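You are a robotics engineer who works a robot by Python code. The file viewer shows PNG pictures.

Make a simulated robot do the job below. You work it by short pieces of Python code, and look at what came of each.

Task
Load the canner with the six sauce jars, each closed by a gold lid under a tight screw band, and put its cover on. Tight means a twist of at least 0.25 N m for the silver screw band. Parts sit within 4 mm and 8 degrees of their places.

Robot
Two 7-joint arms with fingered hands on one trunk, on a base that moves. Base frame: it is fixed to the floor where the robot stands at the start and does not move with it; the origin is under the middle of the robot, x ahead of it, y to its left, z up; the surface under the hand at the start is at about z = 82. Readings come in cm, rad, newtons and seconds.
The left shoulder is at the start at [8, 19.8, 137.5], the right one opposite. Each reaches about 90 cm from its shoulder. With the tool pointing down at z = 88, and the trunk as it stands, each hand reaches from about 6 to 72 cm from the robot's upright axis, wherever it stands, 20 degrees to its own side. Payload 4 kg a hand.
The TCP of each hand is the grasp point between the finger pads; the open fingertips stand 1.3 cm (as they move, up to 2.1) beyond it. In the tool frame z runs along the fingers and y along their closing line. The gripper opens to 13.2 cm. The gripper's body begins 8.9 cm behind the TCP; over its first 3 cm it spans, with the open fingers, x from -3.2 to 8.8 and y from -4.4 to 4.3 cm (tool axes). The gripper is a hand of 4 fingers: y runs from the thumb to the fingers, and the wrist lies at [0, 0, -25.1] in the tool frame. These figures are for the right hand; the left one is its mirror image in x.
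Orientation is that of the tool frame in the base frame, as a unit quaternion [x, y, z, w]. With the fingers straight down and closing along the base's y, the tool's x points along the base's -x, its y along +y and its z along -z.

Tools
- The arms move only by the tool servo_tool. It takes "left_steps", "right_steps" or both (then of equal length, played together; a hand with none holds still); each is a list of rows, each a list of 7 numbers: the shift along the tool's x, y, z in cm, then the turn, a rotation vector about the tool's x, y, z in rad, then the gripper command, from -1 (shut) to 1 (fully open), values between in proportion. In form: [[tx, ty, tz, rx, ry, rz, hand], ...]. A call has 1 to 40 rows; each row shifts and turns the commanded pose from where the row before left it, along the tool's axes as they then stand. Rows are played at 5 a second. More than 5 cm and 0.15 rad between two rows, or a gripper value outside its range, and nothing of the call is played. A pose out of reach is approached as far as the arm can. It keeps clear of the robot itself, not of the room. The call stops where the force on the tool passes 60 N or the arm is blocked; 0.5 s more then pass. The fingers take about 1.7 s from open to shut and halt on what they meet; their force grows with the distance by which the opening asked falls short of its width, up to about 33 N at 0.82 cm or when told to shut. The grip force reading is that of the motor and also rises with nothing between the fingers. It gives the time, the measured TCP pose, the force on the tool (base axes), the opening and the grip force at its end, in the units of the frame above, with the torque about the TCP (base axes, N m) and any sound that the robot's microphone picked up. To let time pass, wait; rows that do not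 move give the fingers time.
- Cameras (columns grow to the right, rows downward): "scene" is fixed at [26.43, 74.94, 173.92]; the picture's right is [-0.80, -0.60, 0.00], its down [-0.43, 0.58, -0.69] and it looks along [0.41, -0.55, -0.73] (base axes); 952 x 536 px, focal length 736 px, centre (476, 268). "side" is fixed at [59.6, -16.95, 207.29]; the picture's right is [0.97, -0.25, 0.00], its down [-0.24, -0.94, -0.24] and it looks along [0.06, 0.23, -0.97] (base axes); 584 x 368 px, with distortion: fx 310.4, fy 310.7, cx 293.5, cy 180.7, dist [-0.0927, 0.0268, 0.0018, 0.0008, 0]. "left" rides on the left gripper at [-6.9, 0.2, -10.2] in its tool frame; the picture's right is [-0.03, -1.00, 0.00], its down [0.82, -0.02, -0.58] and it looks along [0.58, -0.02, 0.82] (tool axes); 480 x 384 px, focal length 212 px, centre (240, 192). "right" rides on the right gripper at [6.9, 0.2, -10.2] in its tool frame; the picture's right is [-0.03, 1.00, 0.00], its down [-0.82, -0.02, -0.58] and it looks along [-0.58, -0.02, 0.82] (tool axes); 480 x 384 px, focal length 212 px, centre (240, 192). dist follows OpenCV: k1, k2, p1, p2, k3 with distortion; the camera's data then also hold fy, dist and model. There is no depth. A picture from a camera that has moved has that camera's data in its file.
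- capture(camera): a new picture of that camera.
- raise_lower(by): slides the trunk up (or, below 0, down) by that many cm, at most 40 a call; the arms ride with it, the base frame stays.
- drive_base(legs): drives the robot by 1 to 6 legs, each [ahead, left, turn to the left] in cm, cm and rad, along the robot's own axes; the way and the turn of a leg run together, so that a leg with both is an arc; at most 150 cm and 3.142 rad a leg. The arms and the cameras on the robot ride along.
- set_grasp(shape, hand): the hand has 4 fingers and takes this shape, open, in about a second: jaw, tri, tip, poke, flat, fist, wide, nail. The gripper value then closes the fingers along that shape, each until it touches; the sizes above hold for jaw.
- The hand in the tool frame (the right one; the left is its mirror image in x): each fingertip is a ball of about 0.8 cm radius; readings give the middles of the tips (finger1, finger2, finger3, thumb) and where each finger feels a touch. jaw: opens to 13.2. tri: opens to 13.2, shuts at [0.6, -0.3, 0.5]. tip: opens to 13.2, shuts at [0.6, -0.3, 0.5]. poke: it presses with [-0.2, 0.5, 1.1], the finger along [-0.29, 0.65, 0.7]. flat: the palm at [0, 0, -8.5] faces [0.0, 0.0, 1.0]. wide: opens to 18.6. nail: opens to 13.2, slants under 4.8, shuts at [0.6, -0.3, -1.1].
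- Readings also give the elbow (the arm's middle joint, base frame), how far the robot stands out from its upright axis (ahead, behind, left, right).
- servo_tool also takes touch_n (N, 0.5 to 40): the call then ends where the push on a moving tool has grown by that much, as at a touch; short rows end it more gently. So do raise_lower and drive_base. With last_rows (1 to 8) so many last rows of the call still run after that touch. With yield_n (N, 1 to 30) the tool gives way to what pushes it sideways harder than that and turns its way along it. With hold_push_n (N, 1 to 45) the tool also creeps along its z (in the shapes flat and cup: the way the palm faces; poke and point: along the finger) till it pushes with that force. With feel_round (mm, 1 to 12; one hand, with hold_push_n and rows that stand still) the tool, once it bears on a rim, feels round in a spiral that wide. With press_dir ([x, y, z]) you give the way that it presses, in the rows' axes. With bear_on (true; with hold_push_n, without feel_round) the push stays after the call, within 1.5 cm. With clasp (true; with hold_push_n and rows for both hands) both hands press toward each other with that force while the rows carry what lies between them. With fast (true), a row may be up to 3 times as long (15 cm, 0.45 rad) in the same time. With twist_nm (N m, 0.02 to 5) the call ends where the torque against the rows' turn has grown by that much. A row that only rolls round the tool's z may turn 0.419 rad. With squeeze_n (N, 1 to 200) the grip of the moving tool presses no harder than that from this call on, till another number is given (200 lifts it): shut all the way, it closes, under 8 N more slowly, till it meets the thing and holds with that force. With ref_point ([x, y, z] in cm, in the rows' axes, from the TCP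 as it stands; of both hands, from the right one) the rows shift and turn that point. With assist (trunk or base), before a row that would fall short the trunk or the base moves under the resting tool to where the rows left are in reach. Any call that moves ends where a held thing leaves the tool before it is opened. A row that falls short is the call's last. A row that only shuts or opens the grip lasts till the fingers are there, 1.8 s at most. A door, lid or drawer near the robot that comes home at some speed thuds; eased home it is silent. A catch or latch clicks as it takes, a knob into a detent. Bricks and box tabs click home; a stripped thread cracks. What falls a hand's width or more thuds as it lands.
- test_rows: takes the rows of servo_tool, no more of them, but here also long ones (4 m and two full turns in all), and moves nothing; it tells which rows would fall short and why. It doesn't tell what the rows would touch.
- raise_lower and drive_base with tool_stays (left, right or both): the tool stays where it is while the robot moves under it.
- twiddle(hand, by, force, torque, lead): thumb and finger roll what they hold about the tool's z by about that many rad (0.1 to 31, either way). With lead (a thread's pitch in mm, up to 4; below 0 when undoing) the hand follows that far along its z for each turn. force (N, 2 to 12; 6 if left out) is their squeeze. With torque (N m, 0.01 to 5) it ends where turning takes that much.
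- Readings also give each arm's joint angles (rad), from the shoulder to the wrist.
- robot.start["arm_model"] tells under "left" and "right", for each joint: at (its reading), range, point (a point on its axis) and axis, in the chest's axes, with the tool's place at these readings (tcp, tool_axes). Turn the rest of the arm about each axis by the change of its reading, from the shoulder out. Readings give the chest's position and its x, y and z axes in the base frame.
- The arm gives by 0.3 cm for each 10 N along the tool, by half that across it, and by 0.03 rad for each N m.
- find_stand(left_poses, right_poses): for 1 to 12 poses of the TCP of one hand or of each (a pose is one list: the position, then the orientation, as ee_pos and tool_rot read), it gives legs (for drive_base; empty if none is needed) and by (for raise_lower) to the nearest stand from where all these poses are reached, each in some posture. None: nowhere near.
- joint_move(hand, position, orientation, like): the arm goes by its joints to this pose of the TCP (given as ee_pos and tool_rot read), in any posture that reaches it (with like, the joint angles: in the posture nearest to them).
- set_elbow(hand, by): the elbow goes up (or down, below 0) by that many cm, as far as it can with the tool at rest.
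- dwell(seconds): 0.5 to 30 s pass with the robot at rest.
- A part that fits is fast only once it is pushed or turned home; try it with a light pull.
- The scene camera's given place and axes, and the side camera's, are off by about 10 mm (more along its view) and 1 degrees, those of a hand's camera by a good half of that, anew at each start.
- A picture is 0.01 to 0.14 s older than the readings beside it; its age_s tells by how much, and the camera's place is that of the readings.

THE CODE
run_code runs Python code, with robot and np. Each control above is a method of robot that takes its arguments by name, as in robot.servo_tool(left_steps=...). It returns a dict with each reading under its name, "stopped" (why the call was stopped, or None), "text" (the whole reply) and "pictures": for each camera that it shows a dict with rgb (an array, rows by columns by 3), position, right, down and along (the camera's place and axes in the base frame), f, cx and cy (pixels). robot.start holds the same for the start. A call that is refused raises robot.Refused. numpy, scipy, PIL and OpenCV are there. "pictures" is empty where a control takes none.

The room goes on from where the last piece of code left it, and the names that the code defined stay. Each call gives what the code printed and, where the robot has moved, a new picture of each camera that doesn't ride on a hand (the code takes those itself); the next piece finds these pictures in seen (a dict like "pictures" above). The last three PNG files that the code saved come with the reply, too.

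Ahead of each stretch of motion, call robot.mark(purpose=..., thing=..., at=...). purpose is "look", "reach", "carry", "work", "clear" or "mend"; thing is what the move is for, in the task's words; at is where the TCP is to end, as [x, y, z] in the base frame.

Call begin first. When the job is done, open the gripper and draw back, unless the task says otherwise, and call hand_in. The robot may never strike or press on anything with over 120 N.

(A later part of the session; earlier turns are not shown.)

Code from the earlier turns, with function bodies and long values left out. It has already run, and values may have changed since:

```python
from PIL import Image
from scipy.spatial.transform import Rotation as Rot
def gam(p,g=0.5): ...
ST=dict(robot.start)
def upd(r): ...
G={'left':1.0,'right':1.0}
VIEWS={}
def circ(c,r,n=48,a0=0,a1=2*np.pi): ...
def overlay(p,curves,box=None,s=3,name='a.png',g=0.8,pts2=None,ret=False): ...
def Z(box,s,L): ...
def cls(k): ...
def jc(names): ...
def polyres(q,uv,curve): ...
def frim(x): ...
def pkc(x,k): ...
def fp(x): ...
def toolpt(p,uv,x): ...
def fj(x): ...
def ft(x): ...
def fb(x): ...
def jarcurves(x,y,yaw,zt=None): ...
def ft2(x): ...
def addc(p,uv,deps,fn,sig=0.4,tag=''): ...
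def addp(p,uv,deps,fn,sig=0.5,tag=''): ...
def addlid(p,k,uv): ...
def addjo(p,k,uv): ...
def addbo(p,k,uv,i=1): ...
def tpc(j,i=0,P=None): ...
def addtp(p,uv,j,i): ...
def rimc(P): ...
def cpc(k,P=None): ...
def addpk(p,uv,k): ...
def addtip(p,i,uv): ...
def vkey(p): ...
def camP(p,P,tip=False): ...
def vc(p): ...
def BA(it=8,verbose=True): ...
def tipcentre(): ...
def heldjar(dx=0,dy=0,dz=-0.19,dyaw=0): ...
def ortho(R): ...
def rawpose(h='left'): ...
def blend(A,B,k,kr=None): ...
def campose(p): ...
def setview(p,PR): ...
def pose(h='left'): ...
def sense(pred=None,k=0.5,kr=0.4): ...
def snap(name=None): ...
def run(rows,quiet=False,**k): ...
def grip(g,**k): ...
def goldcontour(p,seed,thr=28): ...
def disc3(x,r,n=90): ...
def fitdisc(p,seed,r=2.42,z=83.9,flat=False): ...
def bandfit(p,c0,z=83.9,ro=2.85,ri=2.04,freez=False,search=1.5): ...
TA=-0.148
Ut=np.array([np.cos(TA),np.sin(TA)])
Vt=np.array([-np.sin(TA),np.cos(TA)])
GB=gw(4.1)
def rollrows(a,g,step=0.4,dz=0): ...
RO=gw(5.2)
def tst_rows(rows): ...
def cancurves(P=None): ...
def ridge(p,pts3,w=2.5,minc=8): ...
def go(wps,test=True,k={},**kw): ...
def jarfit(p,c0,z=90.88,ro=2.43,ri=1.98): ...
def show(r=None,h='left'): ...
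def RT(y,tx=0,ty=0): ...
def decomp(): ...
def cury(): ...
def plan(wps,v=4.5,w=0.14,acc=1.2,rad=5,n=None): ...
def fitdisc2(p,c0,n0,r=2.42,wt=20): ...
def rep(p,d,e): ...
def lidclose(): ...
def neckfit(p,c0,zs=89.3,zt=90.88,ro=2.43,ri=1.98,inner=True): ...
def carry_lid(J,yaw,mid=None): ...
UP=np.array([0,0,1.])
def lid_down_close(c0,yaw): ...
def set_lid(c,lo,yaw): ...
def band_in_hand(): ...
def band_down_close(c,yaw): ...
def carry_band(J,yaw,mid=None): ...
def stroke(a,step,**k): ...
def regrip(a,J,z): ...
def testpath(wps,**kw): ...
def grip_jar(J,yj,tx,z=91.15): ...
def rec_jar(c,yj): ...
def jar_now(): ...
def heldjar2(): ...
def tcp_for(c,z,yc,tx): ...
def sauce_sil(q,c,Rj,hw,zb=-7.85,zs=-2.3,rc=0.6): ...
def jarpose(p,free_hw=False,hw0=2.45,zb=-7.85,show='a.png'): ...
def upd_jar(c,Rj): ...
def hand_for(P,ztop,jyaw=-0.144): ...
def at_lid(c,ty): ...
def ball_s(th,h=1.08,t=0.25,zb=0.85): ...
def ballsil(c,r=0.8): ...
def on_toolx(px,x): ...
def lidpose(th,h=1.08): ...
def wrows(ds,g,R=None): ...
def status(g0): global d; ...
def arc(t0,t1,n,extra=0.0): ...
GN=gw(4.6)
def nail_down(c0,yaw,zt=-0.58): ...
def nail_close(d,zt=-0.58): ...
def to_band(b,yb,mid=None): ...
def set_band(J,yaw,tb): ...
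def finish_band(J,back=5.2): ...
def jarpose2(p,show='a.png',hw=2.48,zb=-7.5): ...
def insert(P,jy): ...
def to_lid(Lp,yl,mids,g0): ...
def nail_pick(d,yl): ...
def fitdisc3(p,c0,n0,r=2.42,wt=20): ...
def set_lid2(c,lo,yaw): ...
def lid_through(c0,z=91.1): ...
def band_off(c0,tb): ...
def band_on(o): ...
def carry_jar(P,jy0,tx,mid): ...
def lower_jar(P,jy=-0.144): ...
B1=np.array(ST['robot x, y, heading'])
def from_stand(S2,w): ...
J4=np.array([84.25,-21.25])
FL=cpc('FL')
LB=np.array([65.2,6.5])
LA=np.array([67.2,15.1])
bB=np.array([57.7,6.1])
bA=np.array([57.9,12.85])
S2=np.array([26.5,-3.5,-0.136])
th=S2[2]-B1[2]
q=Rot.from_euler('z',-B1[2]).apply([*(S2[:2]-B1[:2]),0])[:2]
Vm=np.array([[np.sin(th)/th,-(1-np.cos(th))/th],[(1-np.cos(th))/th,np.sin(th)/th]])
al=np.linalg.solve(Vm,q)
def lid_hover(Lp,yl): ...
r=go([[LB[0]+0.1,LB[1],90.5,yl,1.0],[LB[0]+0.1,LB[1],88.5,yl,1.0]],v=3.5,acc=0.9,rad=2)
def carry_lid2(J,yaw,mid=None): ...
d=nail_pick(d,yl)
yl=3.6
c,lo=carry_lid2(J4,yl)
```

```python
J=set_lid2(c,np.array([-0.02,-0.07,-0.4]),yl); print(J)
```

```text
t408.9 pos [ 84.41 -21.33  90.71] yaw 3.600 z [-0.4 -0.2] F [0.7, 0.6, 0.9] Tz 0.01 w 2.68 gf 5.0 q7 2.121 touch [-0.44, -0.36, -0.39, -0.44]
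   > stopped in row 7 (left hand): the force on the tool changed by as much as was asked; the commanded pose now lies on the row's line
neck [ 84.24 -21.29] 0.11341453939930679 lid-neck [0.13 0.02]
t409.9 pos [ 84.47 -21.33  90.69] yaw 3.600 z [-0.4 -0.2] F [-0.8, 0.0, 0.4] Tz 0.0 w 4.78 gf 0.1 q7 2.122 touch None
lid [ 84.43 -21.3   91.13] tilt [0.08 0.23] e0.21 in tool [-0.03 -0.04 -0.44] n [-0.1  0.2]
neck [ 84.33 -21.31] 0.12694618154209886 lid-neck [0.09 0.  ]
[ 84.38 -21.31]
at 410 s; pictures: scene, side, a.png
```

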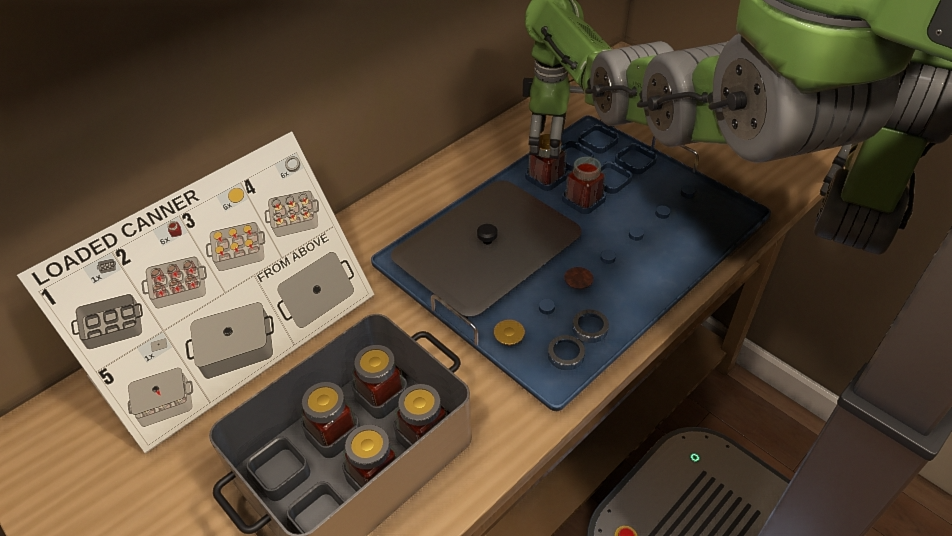

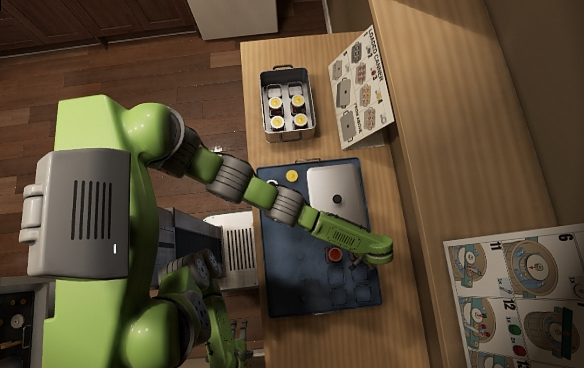

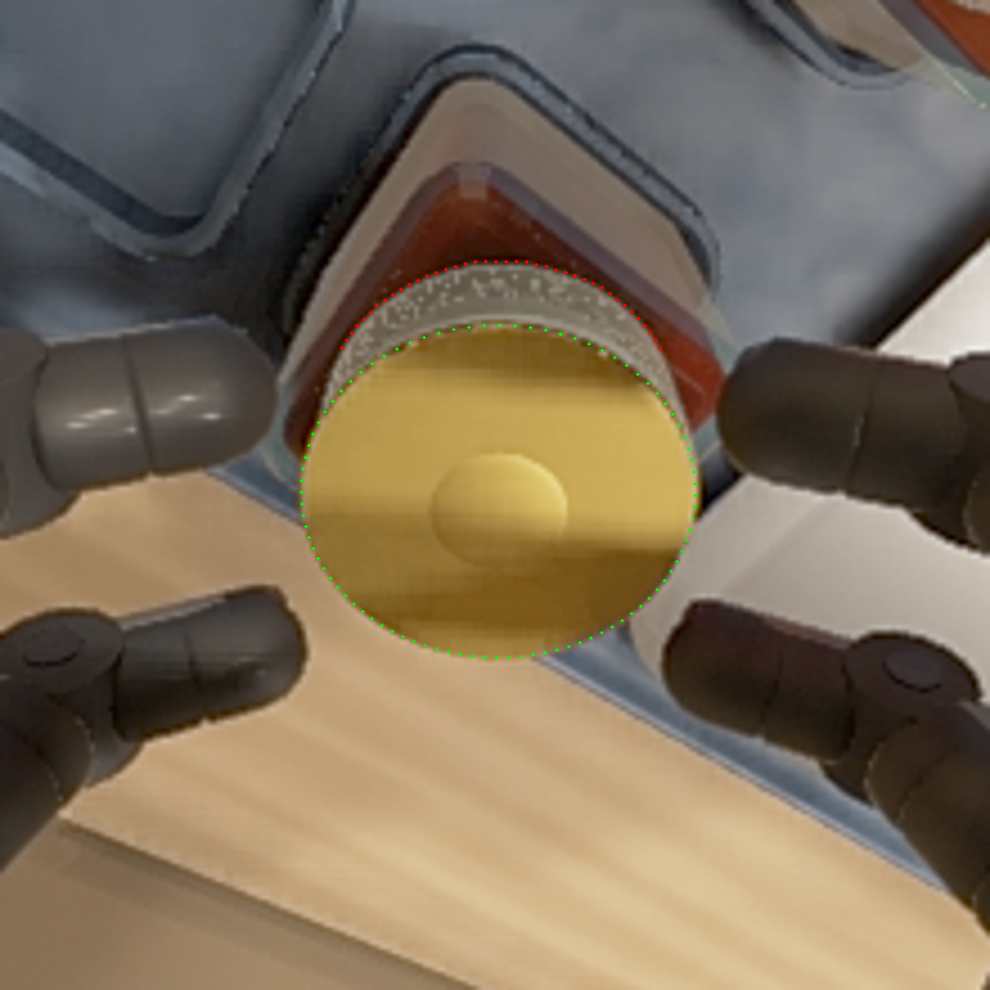

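```python
yb=4.5
c=to_band(bB,yb)
```

```text
t413.7 pos [57.73  6.21 90.98] yaw 4.497 z [0.3 0.1] F [0.2, -0.2, -0.5] Tz 0.01 w 13.19 gf 0.1 q7 2.255 touch None
[57.76  6.43 83.85] 0.31813508970757515
t416.3 pos [57.77  6.35 85.95] yaw 4.500 z [-0.2 -0.1] F [0.2, 0.3, 0.0] Tz -0.01 w 5.96 gf 0.1 q7 2.478 touch None
[57.78  6.49 83.85] 0.2696423660826639 60 48
at 416 s; pictures: scene, side, a.png
```

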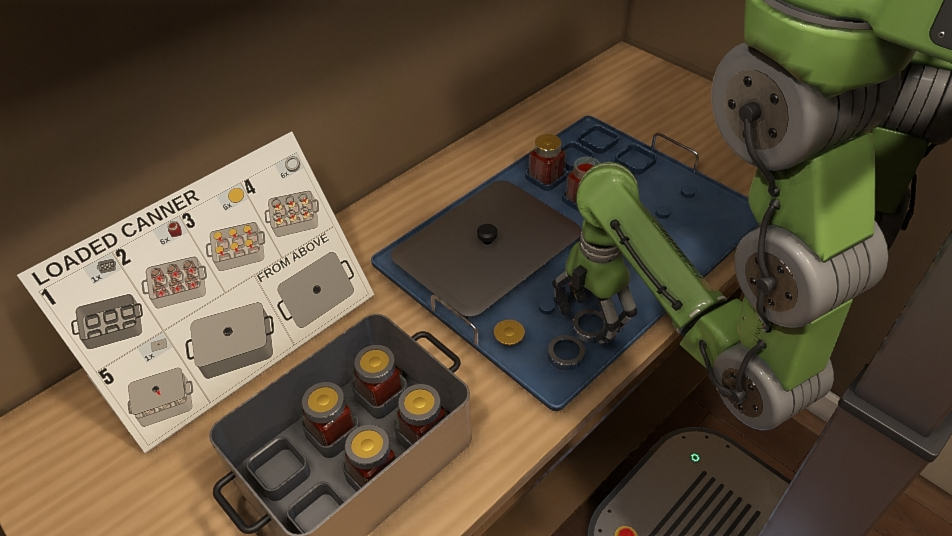

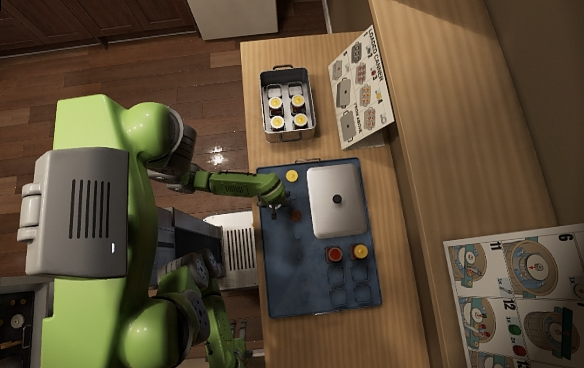

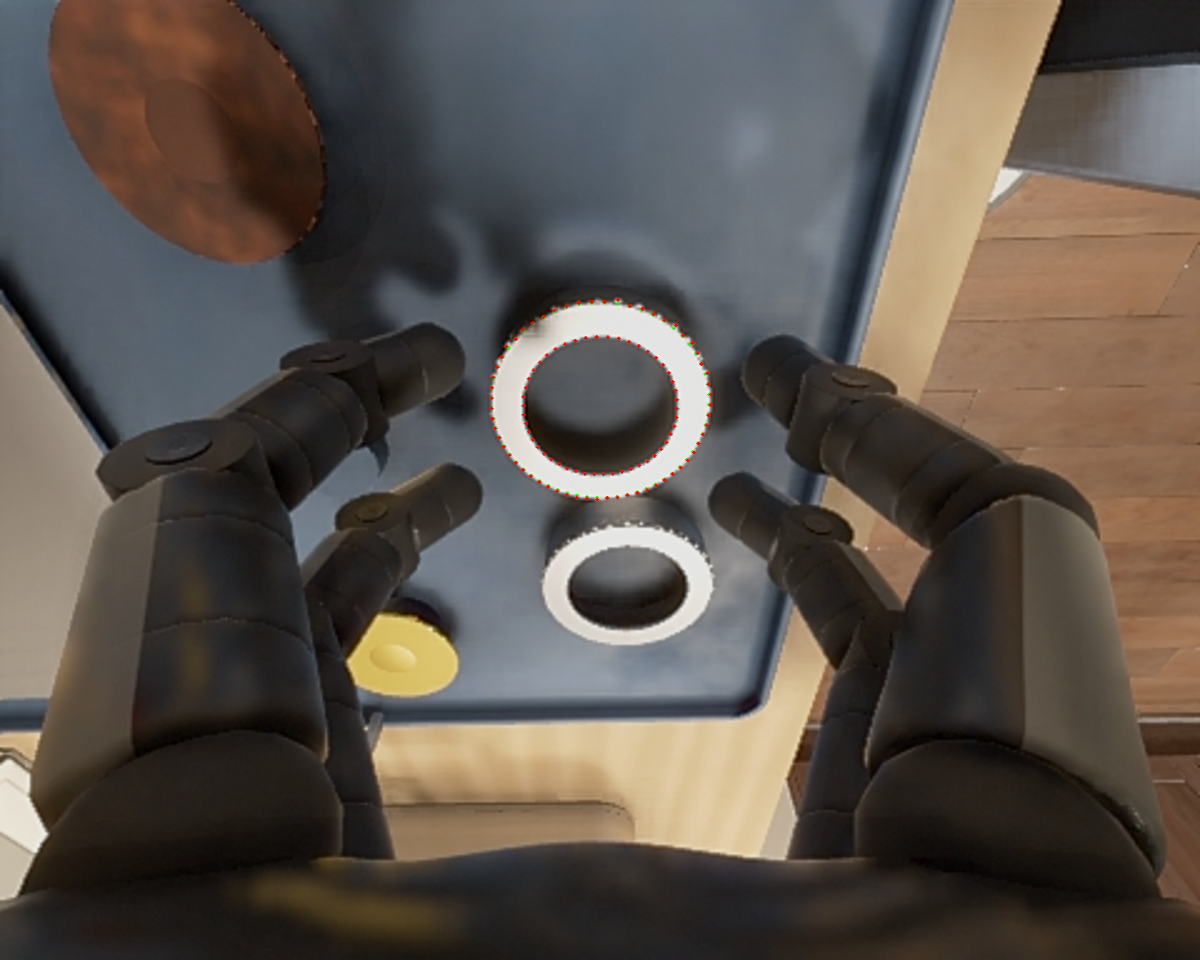

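```python
bA=bandfit(snap(),bA,83.85,search=0.9)[0][:2]; print('band A',bA)
(t,e),r=band_down_close(c,yb)
assert sum(x is not None for x in r['left_touch'])==4 and 4.1<r['left_width']<4.6
yw=4.3
tb,c=carry_band(J,yw); p,R=pose(); print('neck-band',c-(p+R@tb)[:2])
cl,o=band_off(c,tb)
```

```text
band A [58.07 13.36]
t417.5 pos [57.76  6.45 84.08] yaw 4.500 z [-0.1 -0.1] F [0.3, -0.5, 0.3] Tz 0.0 w 5.52 gf 0.0 q7 2.532 touch None
t418.5 pos [57.76  6.42 84.06] yaw 4.500 z [-0.2 -0.1] F [0.3, -0.7, 0.5] Tz -0.01 w 4.36 gf 8.7 q7 2.532 touch [0.54, 0.35, 0.52, 0.44]
band in tool [-0.07 -0.02  0.05] e 0.31
t422.9 pos [ 84.48 -21.33  93.98] yaw 4.303 z [0.1 0. ] F [0.4, -0.8, -0.3] Tz -0.02 w 4.3 gf 8.0 q7 2.733 touch [0.49, 0.4, 0.45, 0.5]
band in tool [ 0.03 -0.01  0.15] e 0.19
neck [ 84.34 -21.17] 0.18 38 off [-0.05  0.14]
neck-band [-0.15  0.13]
lid far edge [ 84.45 -21.12] 45 0.005
lid-band [-0.04  0.19] in tool [ 0.16 -0.11]
at 423 s; pictures: scene, side, a.png
```

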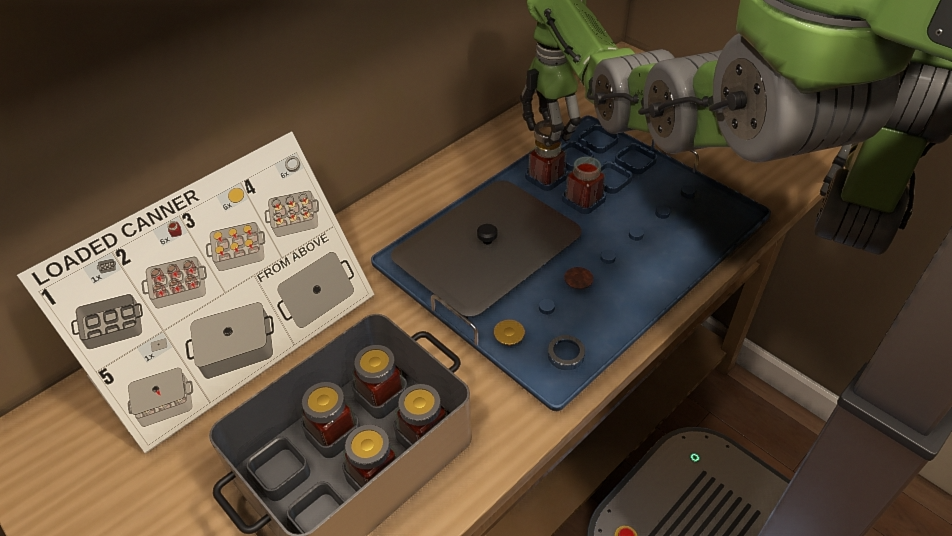

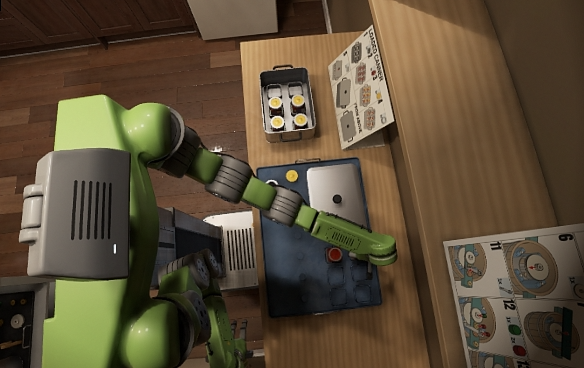

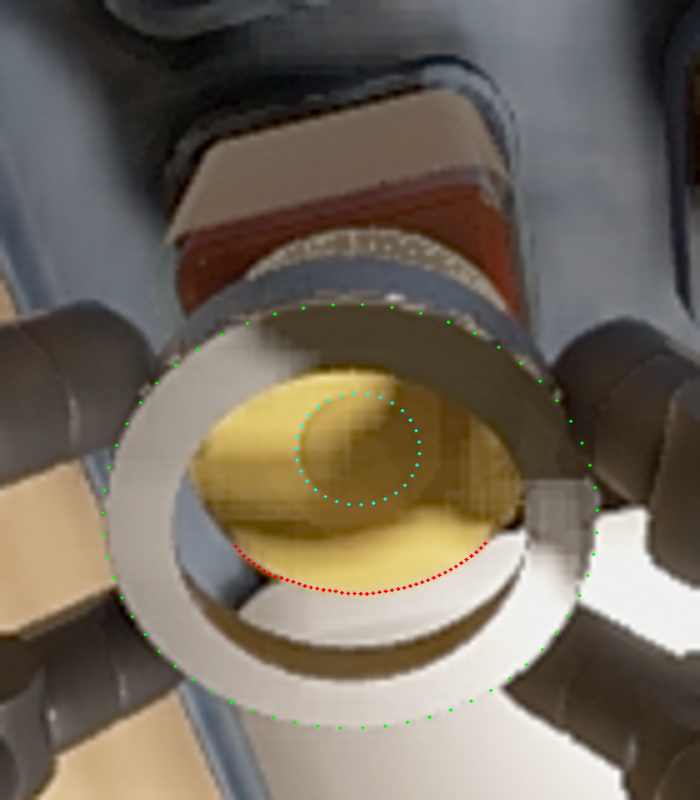

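```python
o=np.array([-0.08,0.16,0])
r=run(wrows([o*0.8-0.2*UP,o*0.2-0.45*UP,-0.4*UP],GB))
p,R=pose(); b=(p+R@tb)[:2]
cl,o=band_off(cl,tb); n,e2,ee=neckfit(snap(),c,inner=False); print('neck-band',n-b,len(ee))
overlay(snap(),[circ(p+R@tb,2.85,60),circ([*b,91.15],0.85,30),circ([*b,91.1],2.42,60),circ([*b,89.3],2.43,60)],(170,70,310,230),6,'a.png',0.6)
```

```text
t423.9 pos [ 84.4  -21.17  92.91] yaw 4.304 z [0.1 0.1] F [-0.3, 0.2, -0.2] Tz -0.01 w 4.3 gf 8.2 q7 2.751 touch [0.55, 0.42, 0.49, 0.51]
numpy/_core/fromnumeric.py:3860: RuntimeWarning: Mean of empty slice.
  return _methods._mean(a, axis=axis, dtype=dtype,
numpy/_core/_methods.py:144: RuntimeWarning: invalid value encountered in scalar divide
  ret = ret.dtype.type(ret / rcount)
lid far edge [ 84.21 -20.8 ] 0 nan
lid-band [-0.19  0.34] in tool [ 0.24 -0.31]
neck-band [-0.11 -0.13] 41
at 424 s; pictures: scene, side, a.png
```

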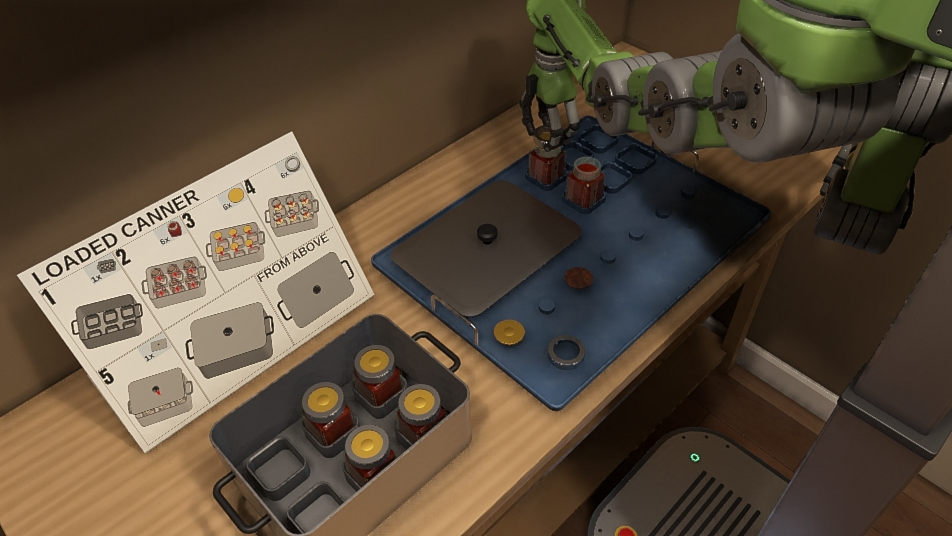

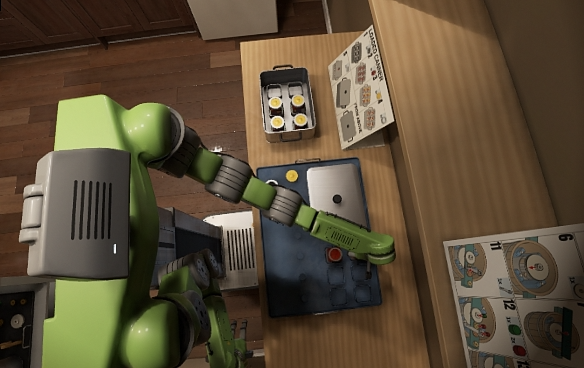

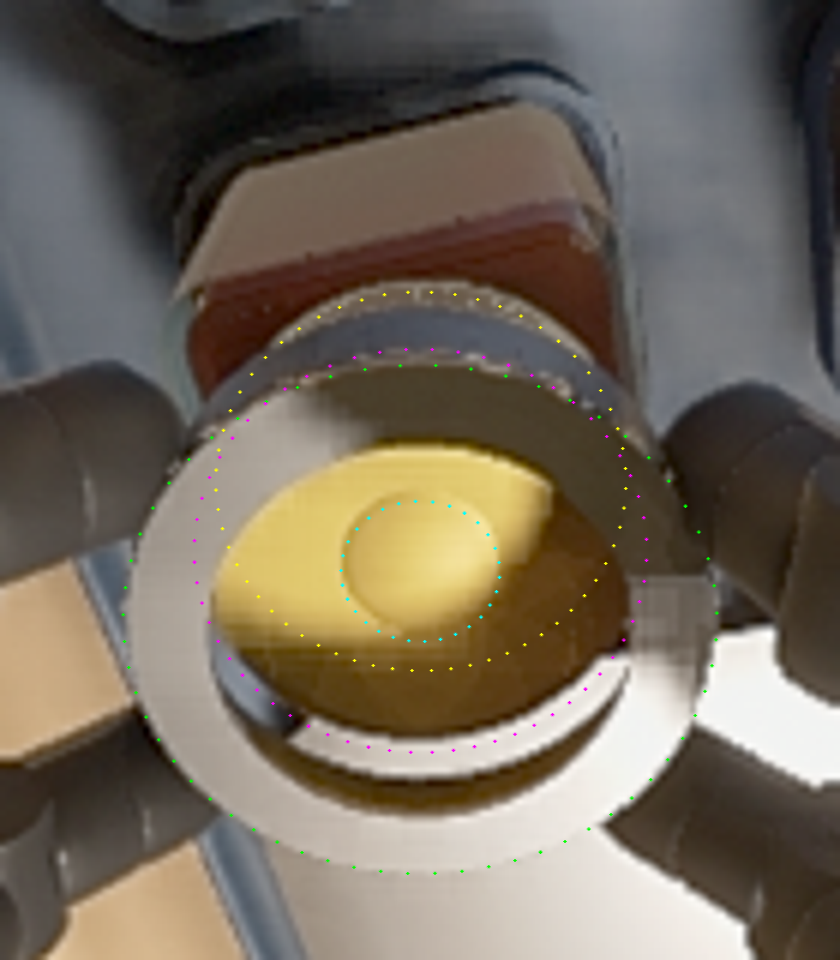

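```python
o=(pose()[1]@[-0.11,-0.02,0])[:2]
J=band_on(o); print(J)
```

```text
t425.6 pos [ 84.27 -21.23  92.04] yaw 4.306 z [-0.2  0.1] F [-0.1, 0.8, 0.2] Tz -0.01 w 4.29 gf 7.9 q7 2.779 touch [0.55, 0.36, 0.54, 0.48]
   > stopped in row 6 (left hand): the force on the tool changed by as much as was asked; the commanded pose now lies on the row's line
t431.7 pos [ 84.24 -21.17  91.57] yaw -1.227 z [ 0.1 -0.3] F [-1.0, 2.1, 2.2] Tz 0.03 w 4.28 gf 9.3 q7 -2.69 touch [0.45, 0.47, 0.42, 0.47]
turned 5.47 dz -0.47 None [0.02, 0.01, 0.03]
band in tool [ 0.06 -0.02  0.11] e 0.20
[ 84.19 -21.12]
at 432 s; pictures: scene, side, b.png
```

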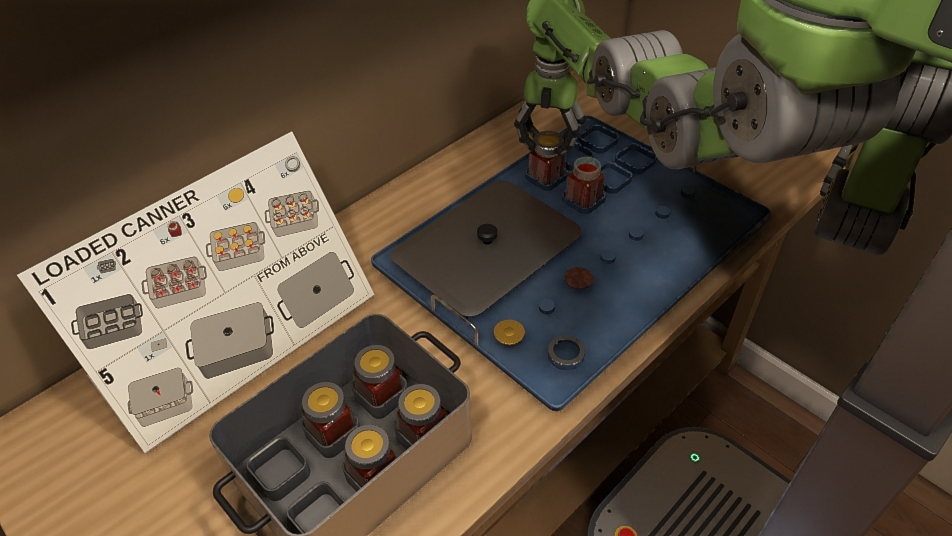

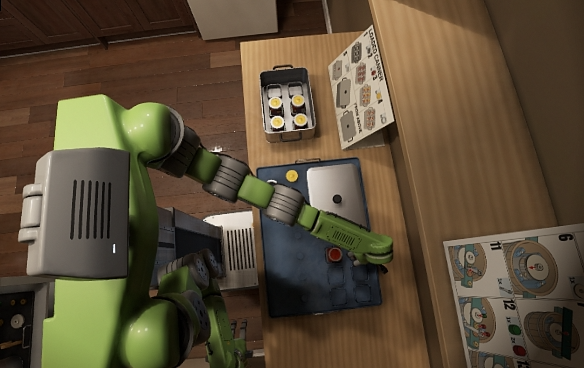

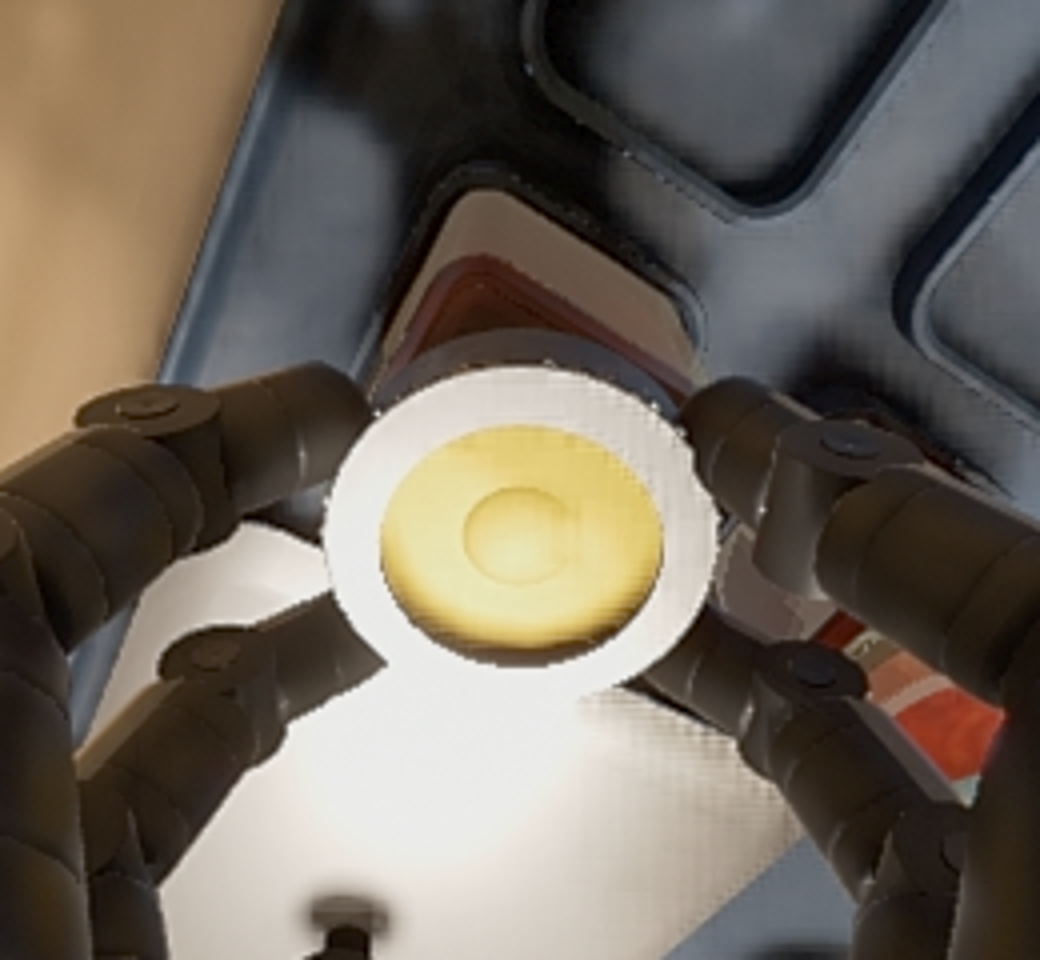

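```python
d=finish_band(J,5.3)
```

```text
t436.5 pos [ 84.23 -21.13  91.53] yaw 4.074 z [0.1 0. ] F [-0.6, -0.3, 0.4] Tz 0.0 w 5.25 gf 0.0 q7 2.56 touch None
t437.6 pos [ 84.22 -21.09  91.49] yaw 4.075 z [-0.   0.3] F [0.5, 0.3, -0.4] Tz 0.05 w 4.12 gf 16.1 q7 2.56 touch [0.43, 0.52, 0.41, 0.47]
t445.5 pos [ 84.09 -21.24  91.18] yaw -0.170 z [-0.3  0.1] F [-1.3, -0.7, 1.5] Tz 0.01 w 4.05 gf 15.9 q7 -1.63 touch [0.46, 0.5, 0.53, 0.39]
   > stopped in row 37 (left hand): the torque grew by the amount asked; the commanded pose is now the measured one
turned 4.19 dz -0.31 stopped in row 37 (left hand): the torque grew by the amount asked; the commanded pose is now the measured one [0.01, 0.04, 0.01]
t447.0 pos [ 84.14 -21.3   91.15] yaw -0.214 z [-0.6  0.2] F [-2.7, 1.1, -0.2] Tz 0.29 w 4.02 gf 19.9 q7 -1.672 touch [0.34, 0.52, 0.53, 0.4]
   > stopped in row 4 (left hand): the torque grew by the amount asked; the commanded pose is now the measured one
stopped in row 4 (left hand): the torque grew by the amount asked; the commanded pose is now the measured one 0.044 [-0.04, 0.01, 0.29]
lid [ 84.16 -21.18  91.04] tilt [-0.36 -1.1 ] e0.08 in tool [0.   0.12 0.11] n [1.5 0.1]
at 447 s; pictures: scene, side, a.png
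```

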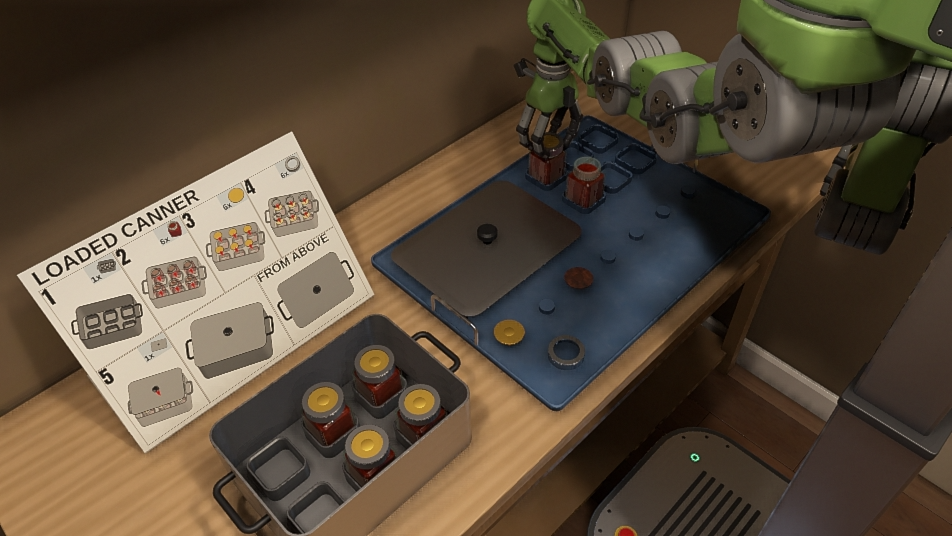

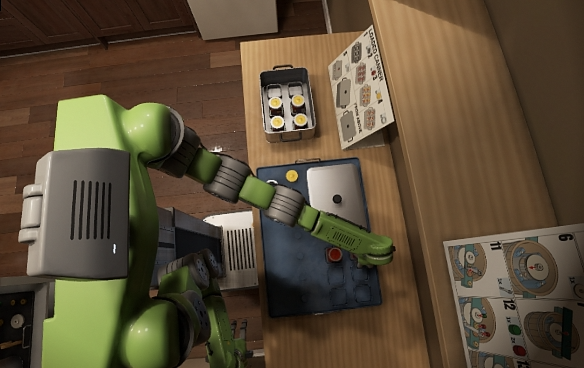

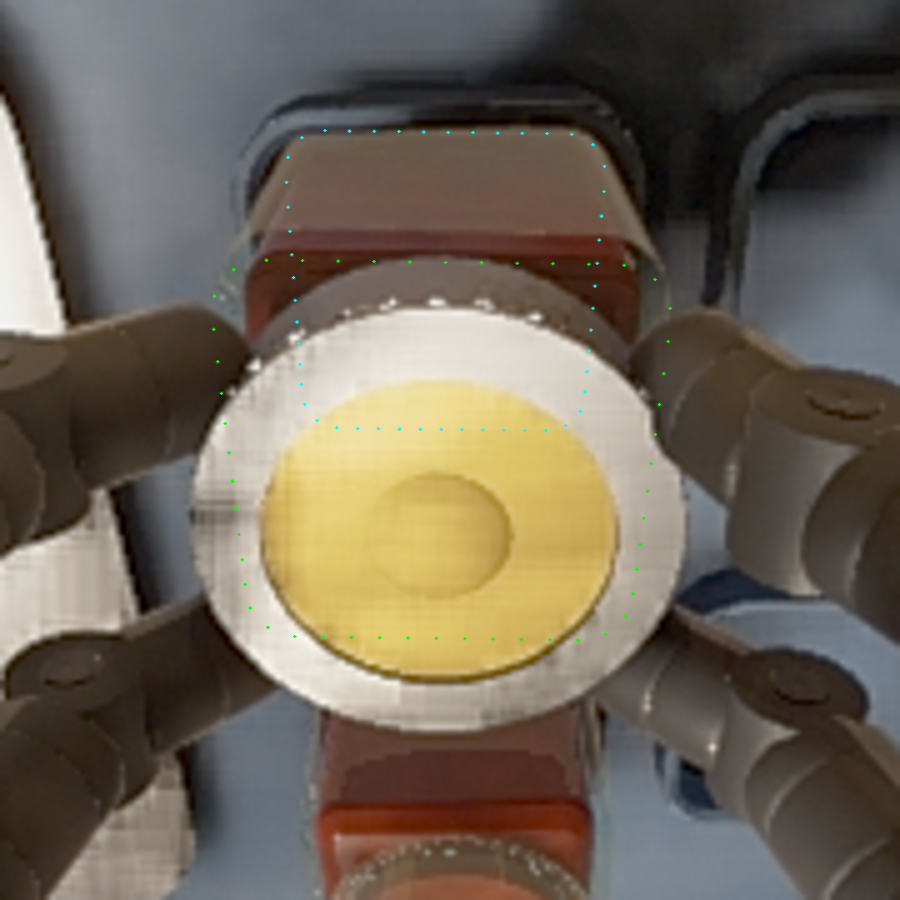

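```python
J=np.array([84.18,-21.24]); tx=0.135
t=testpath([[*J,91.05,1.38,RO,tx,0],[*J,103.3,1.38,-1,tx,0],[83,15,103.4,1.42,-1,tx,0],[FL[0],FL[1],103.3,1.426,-1,tx,0],[FL[0],FL[1],91.0,1.426,-1,tx,0]],rad=[0.1,3,14,1]); print(t)
assert 'every' in t
d=grip_jar(J,1.385,tx,91.05)
assert sum(x is not None for x in ST['left_touch'])==4
carry_jar(FL,-0.185,tx,[83,15])
```

```text
every row is in reach
t451.4 pos [ 83.99 -21.2   91.02] yaw 1.383 z [13.2 -2.7] F [-0.3, 0.4, 0.3] Tz -0.02 w 5.25 gf 0.0 q7 -0.079 touch None
lid [ 84.2  -21.29  91.09] tilt [1.88 0.16] e0.07 in tool [ 0.05 -0.23 -0.03] n [ 1.9 -8.2]
t452.3 pos [ 83.93 -21.17  91.02] yaw 1.383 z [13.2 -2.8] F [-0.1, -0.9, -0.6] Tz 0.01 w 4.63 gf 14.0 q7 -0.082 touch [0.63, 0.66, 0.49, 0.39]
lid [ 84.2  -21.29  91.1 ] tilt [2.   0.25] e0.08 in tool [ 0.07 -0.29 -0.04] n [ 2.1 -8.3]
t459.4 pos [ 78.54  53.35 103.16] yaw 1.422 z [13.4 -1.9] F [-0.5, 0.4, -2.7] Tz 0.01 w 4.17 gf 15.9 q7 -1.738 touch [0.54, 0.51, 0.38, 0.4]
roll 0.016 dyaw -0.002 pitch -0.008 e 0.13 n 53 axis [ -1.8  -1.  100. ] yaw -0.146 top [ 78.75  53.22 102.94] bottom [78.9  53.3  94.68]
[78.84 53.25 85.37]
at 459 s; pictures: scene, side, a.png, b.png
```

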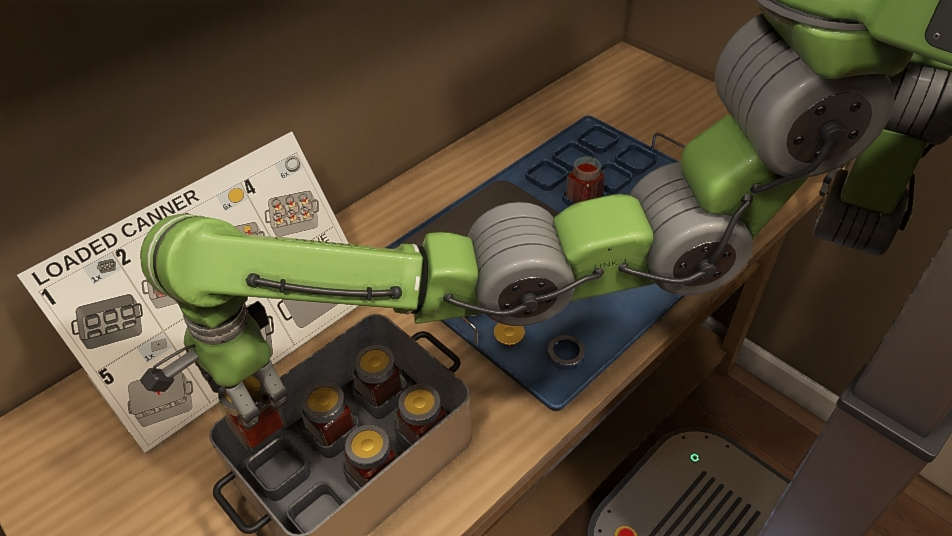

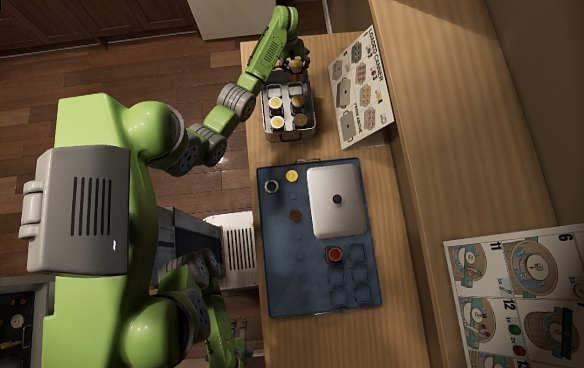

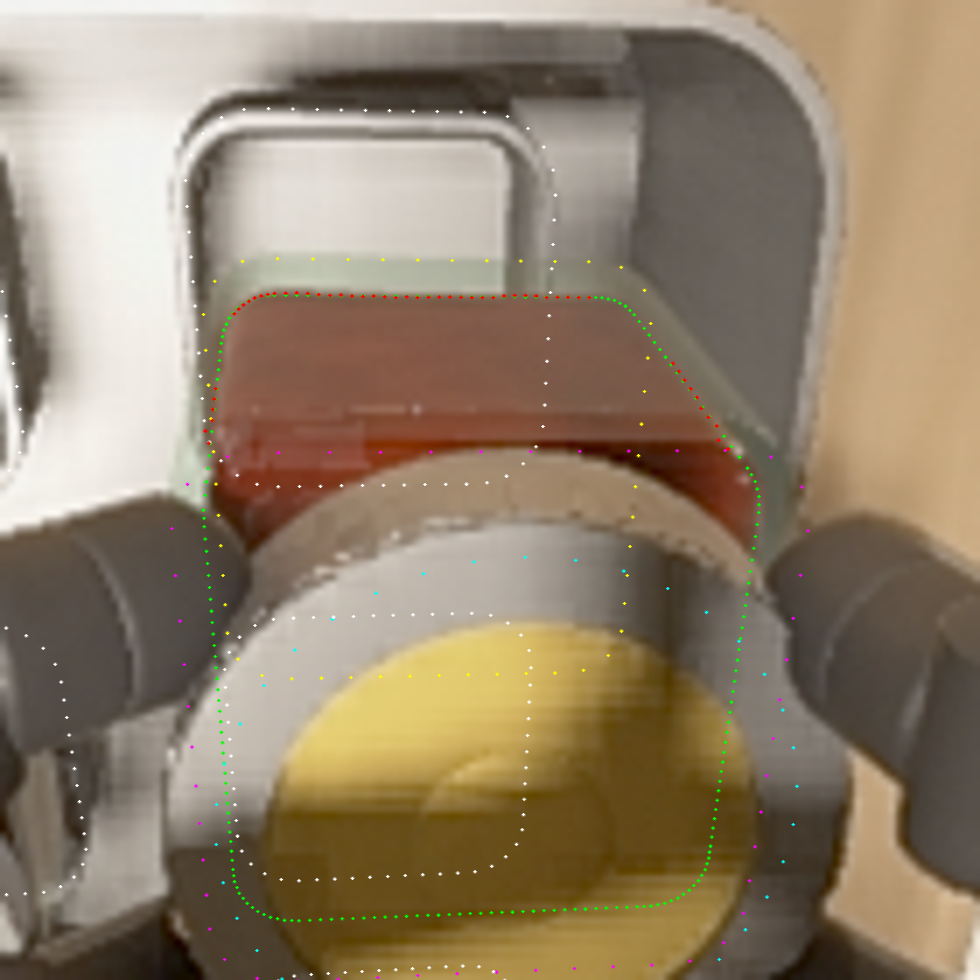

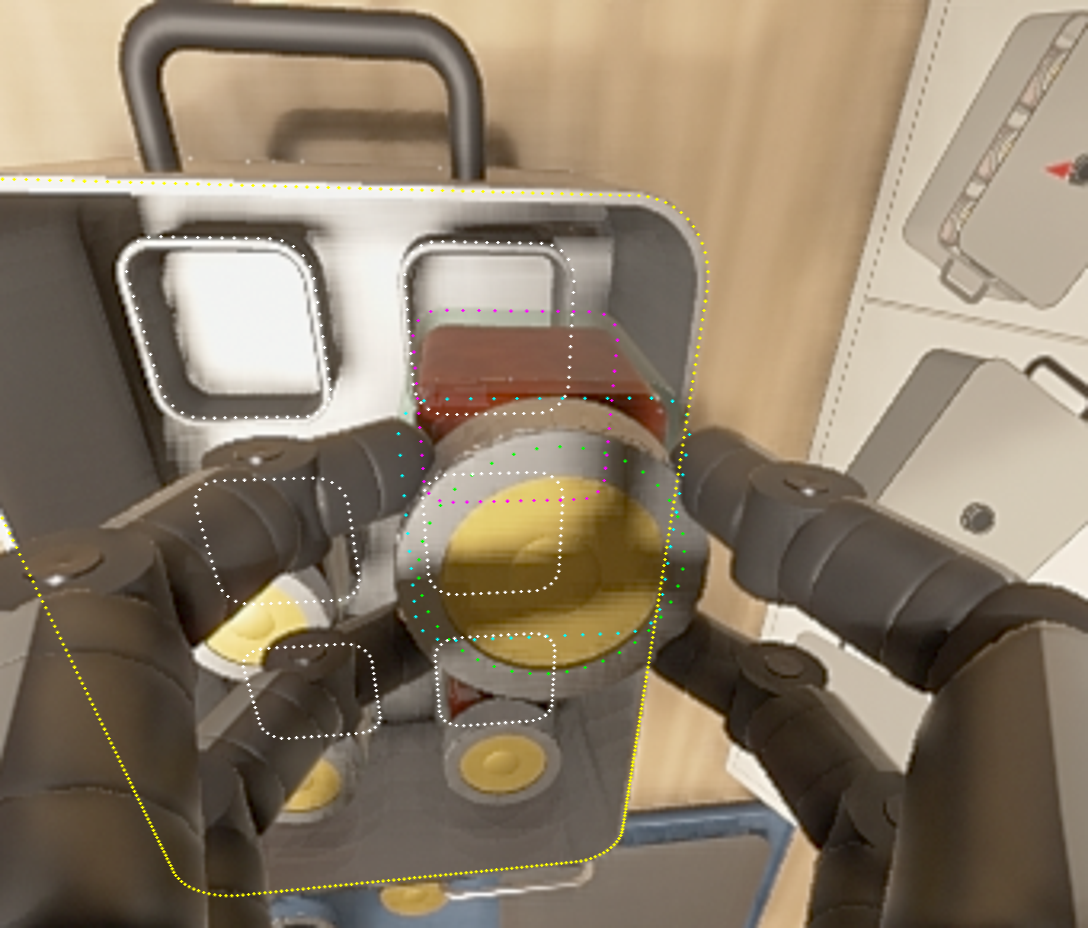

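```python
print(pose())
```

```text
(array([ 78.54,  53.35, 103.16]), array([[-0.15, -0.98,  0.13],
       [-0.99,  0.15, -0.02],
       [-0.  , -0.14, -0.99]]))
at 459 s; pictures: none, as the robot has not moved
```

```python
P=FL[:2]-0.07*Ut[:2]-0.15*Vt[:2]
robot.mark(purpose='carry',thing='closed sauce jar into the canner',at=[float(P[0]),float(P[1]),91.1])
lower_jar(P)
```

```text
[78.56 53.25 94.67  1.43 -1.    0.12  0.01]
t461.2 pos [78.58 53.24 94.64] yaw 1.426 z [11.6 -2.9] F [0.1, -0.5, -3.6] Tz 0.0 w 4.12 gf 15.6 q7 -1.595 touch [0.46, 0.53, 0.32, 0.42]
roll -0.002 dyaw 0.005 pitch -0.007 e 0.07 n 16 axis [  0.1  -0.7 100. ] yaw -0.137 top [78.78 53.1  94.41] bottom [78.77 53.15 86.15]
kept [78.77 53.11 94.42] [78.75 53.12]
at 461 s; pictures: scene, side, a.png
```

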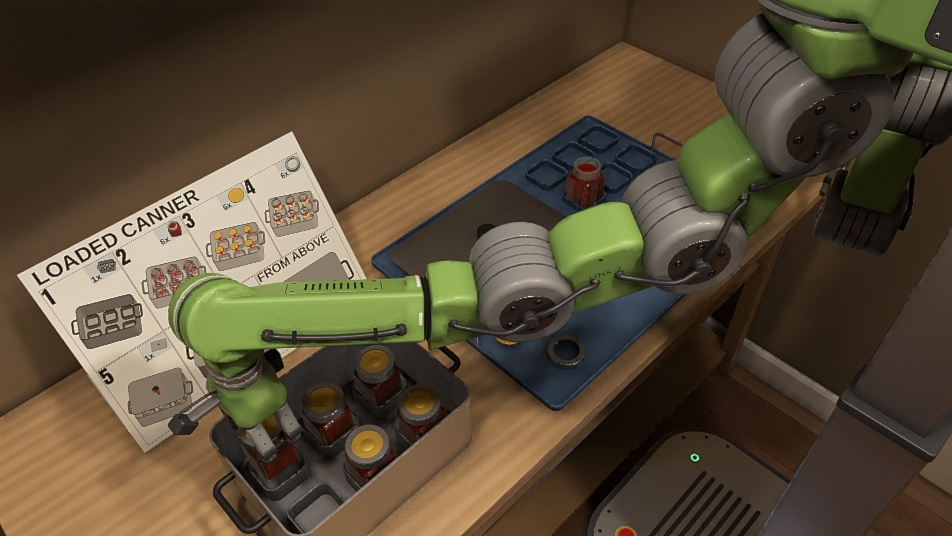

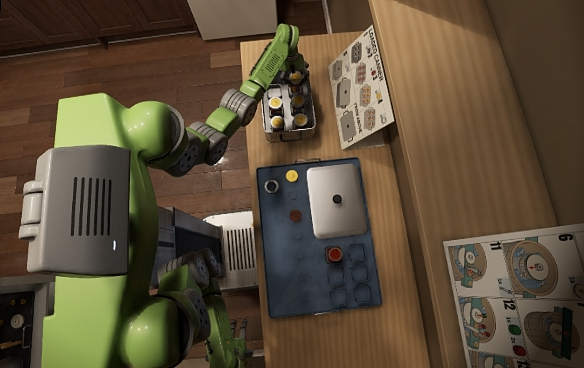

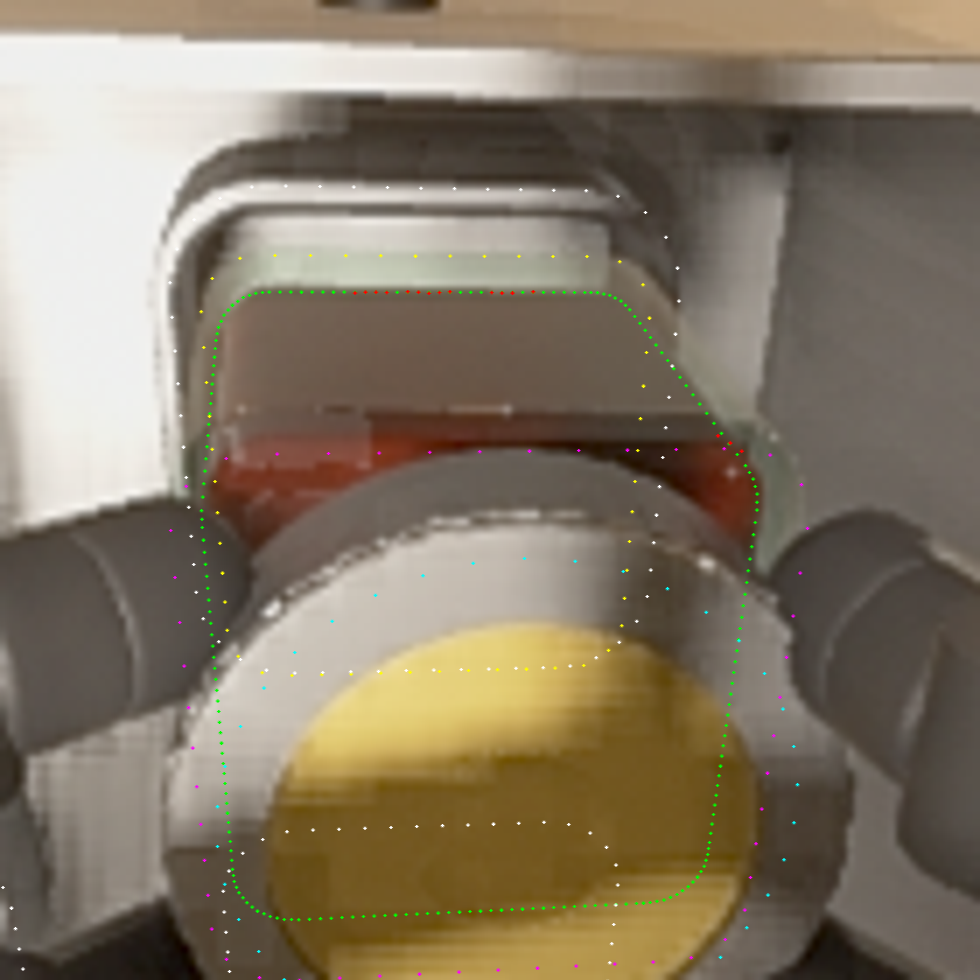

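```python
z=insert(P,-0.144)
```

```text
t463.3 pos [78.57 53.3  90.89] yaw 1.426 z [11.6 -2.8] F [-0.2, 0.3, 0.6] Tz 0.01 w 4.17 gf 15.8 q7 -1.538 touch [0.46, 0.51, 0.36, 0.44]
jar rim z 90.67465943457071 [78.77 53.17 90.67]
at 463 s; pictures: scene, side, a.png
```

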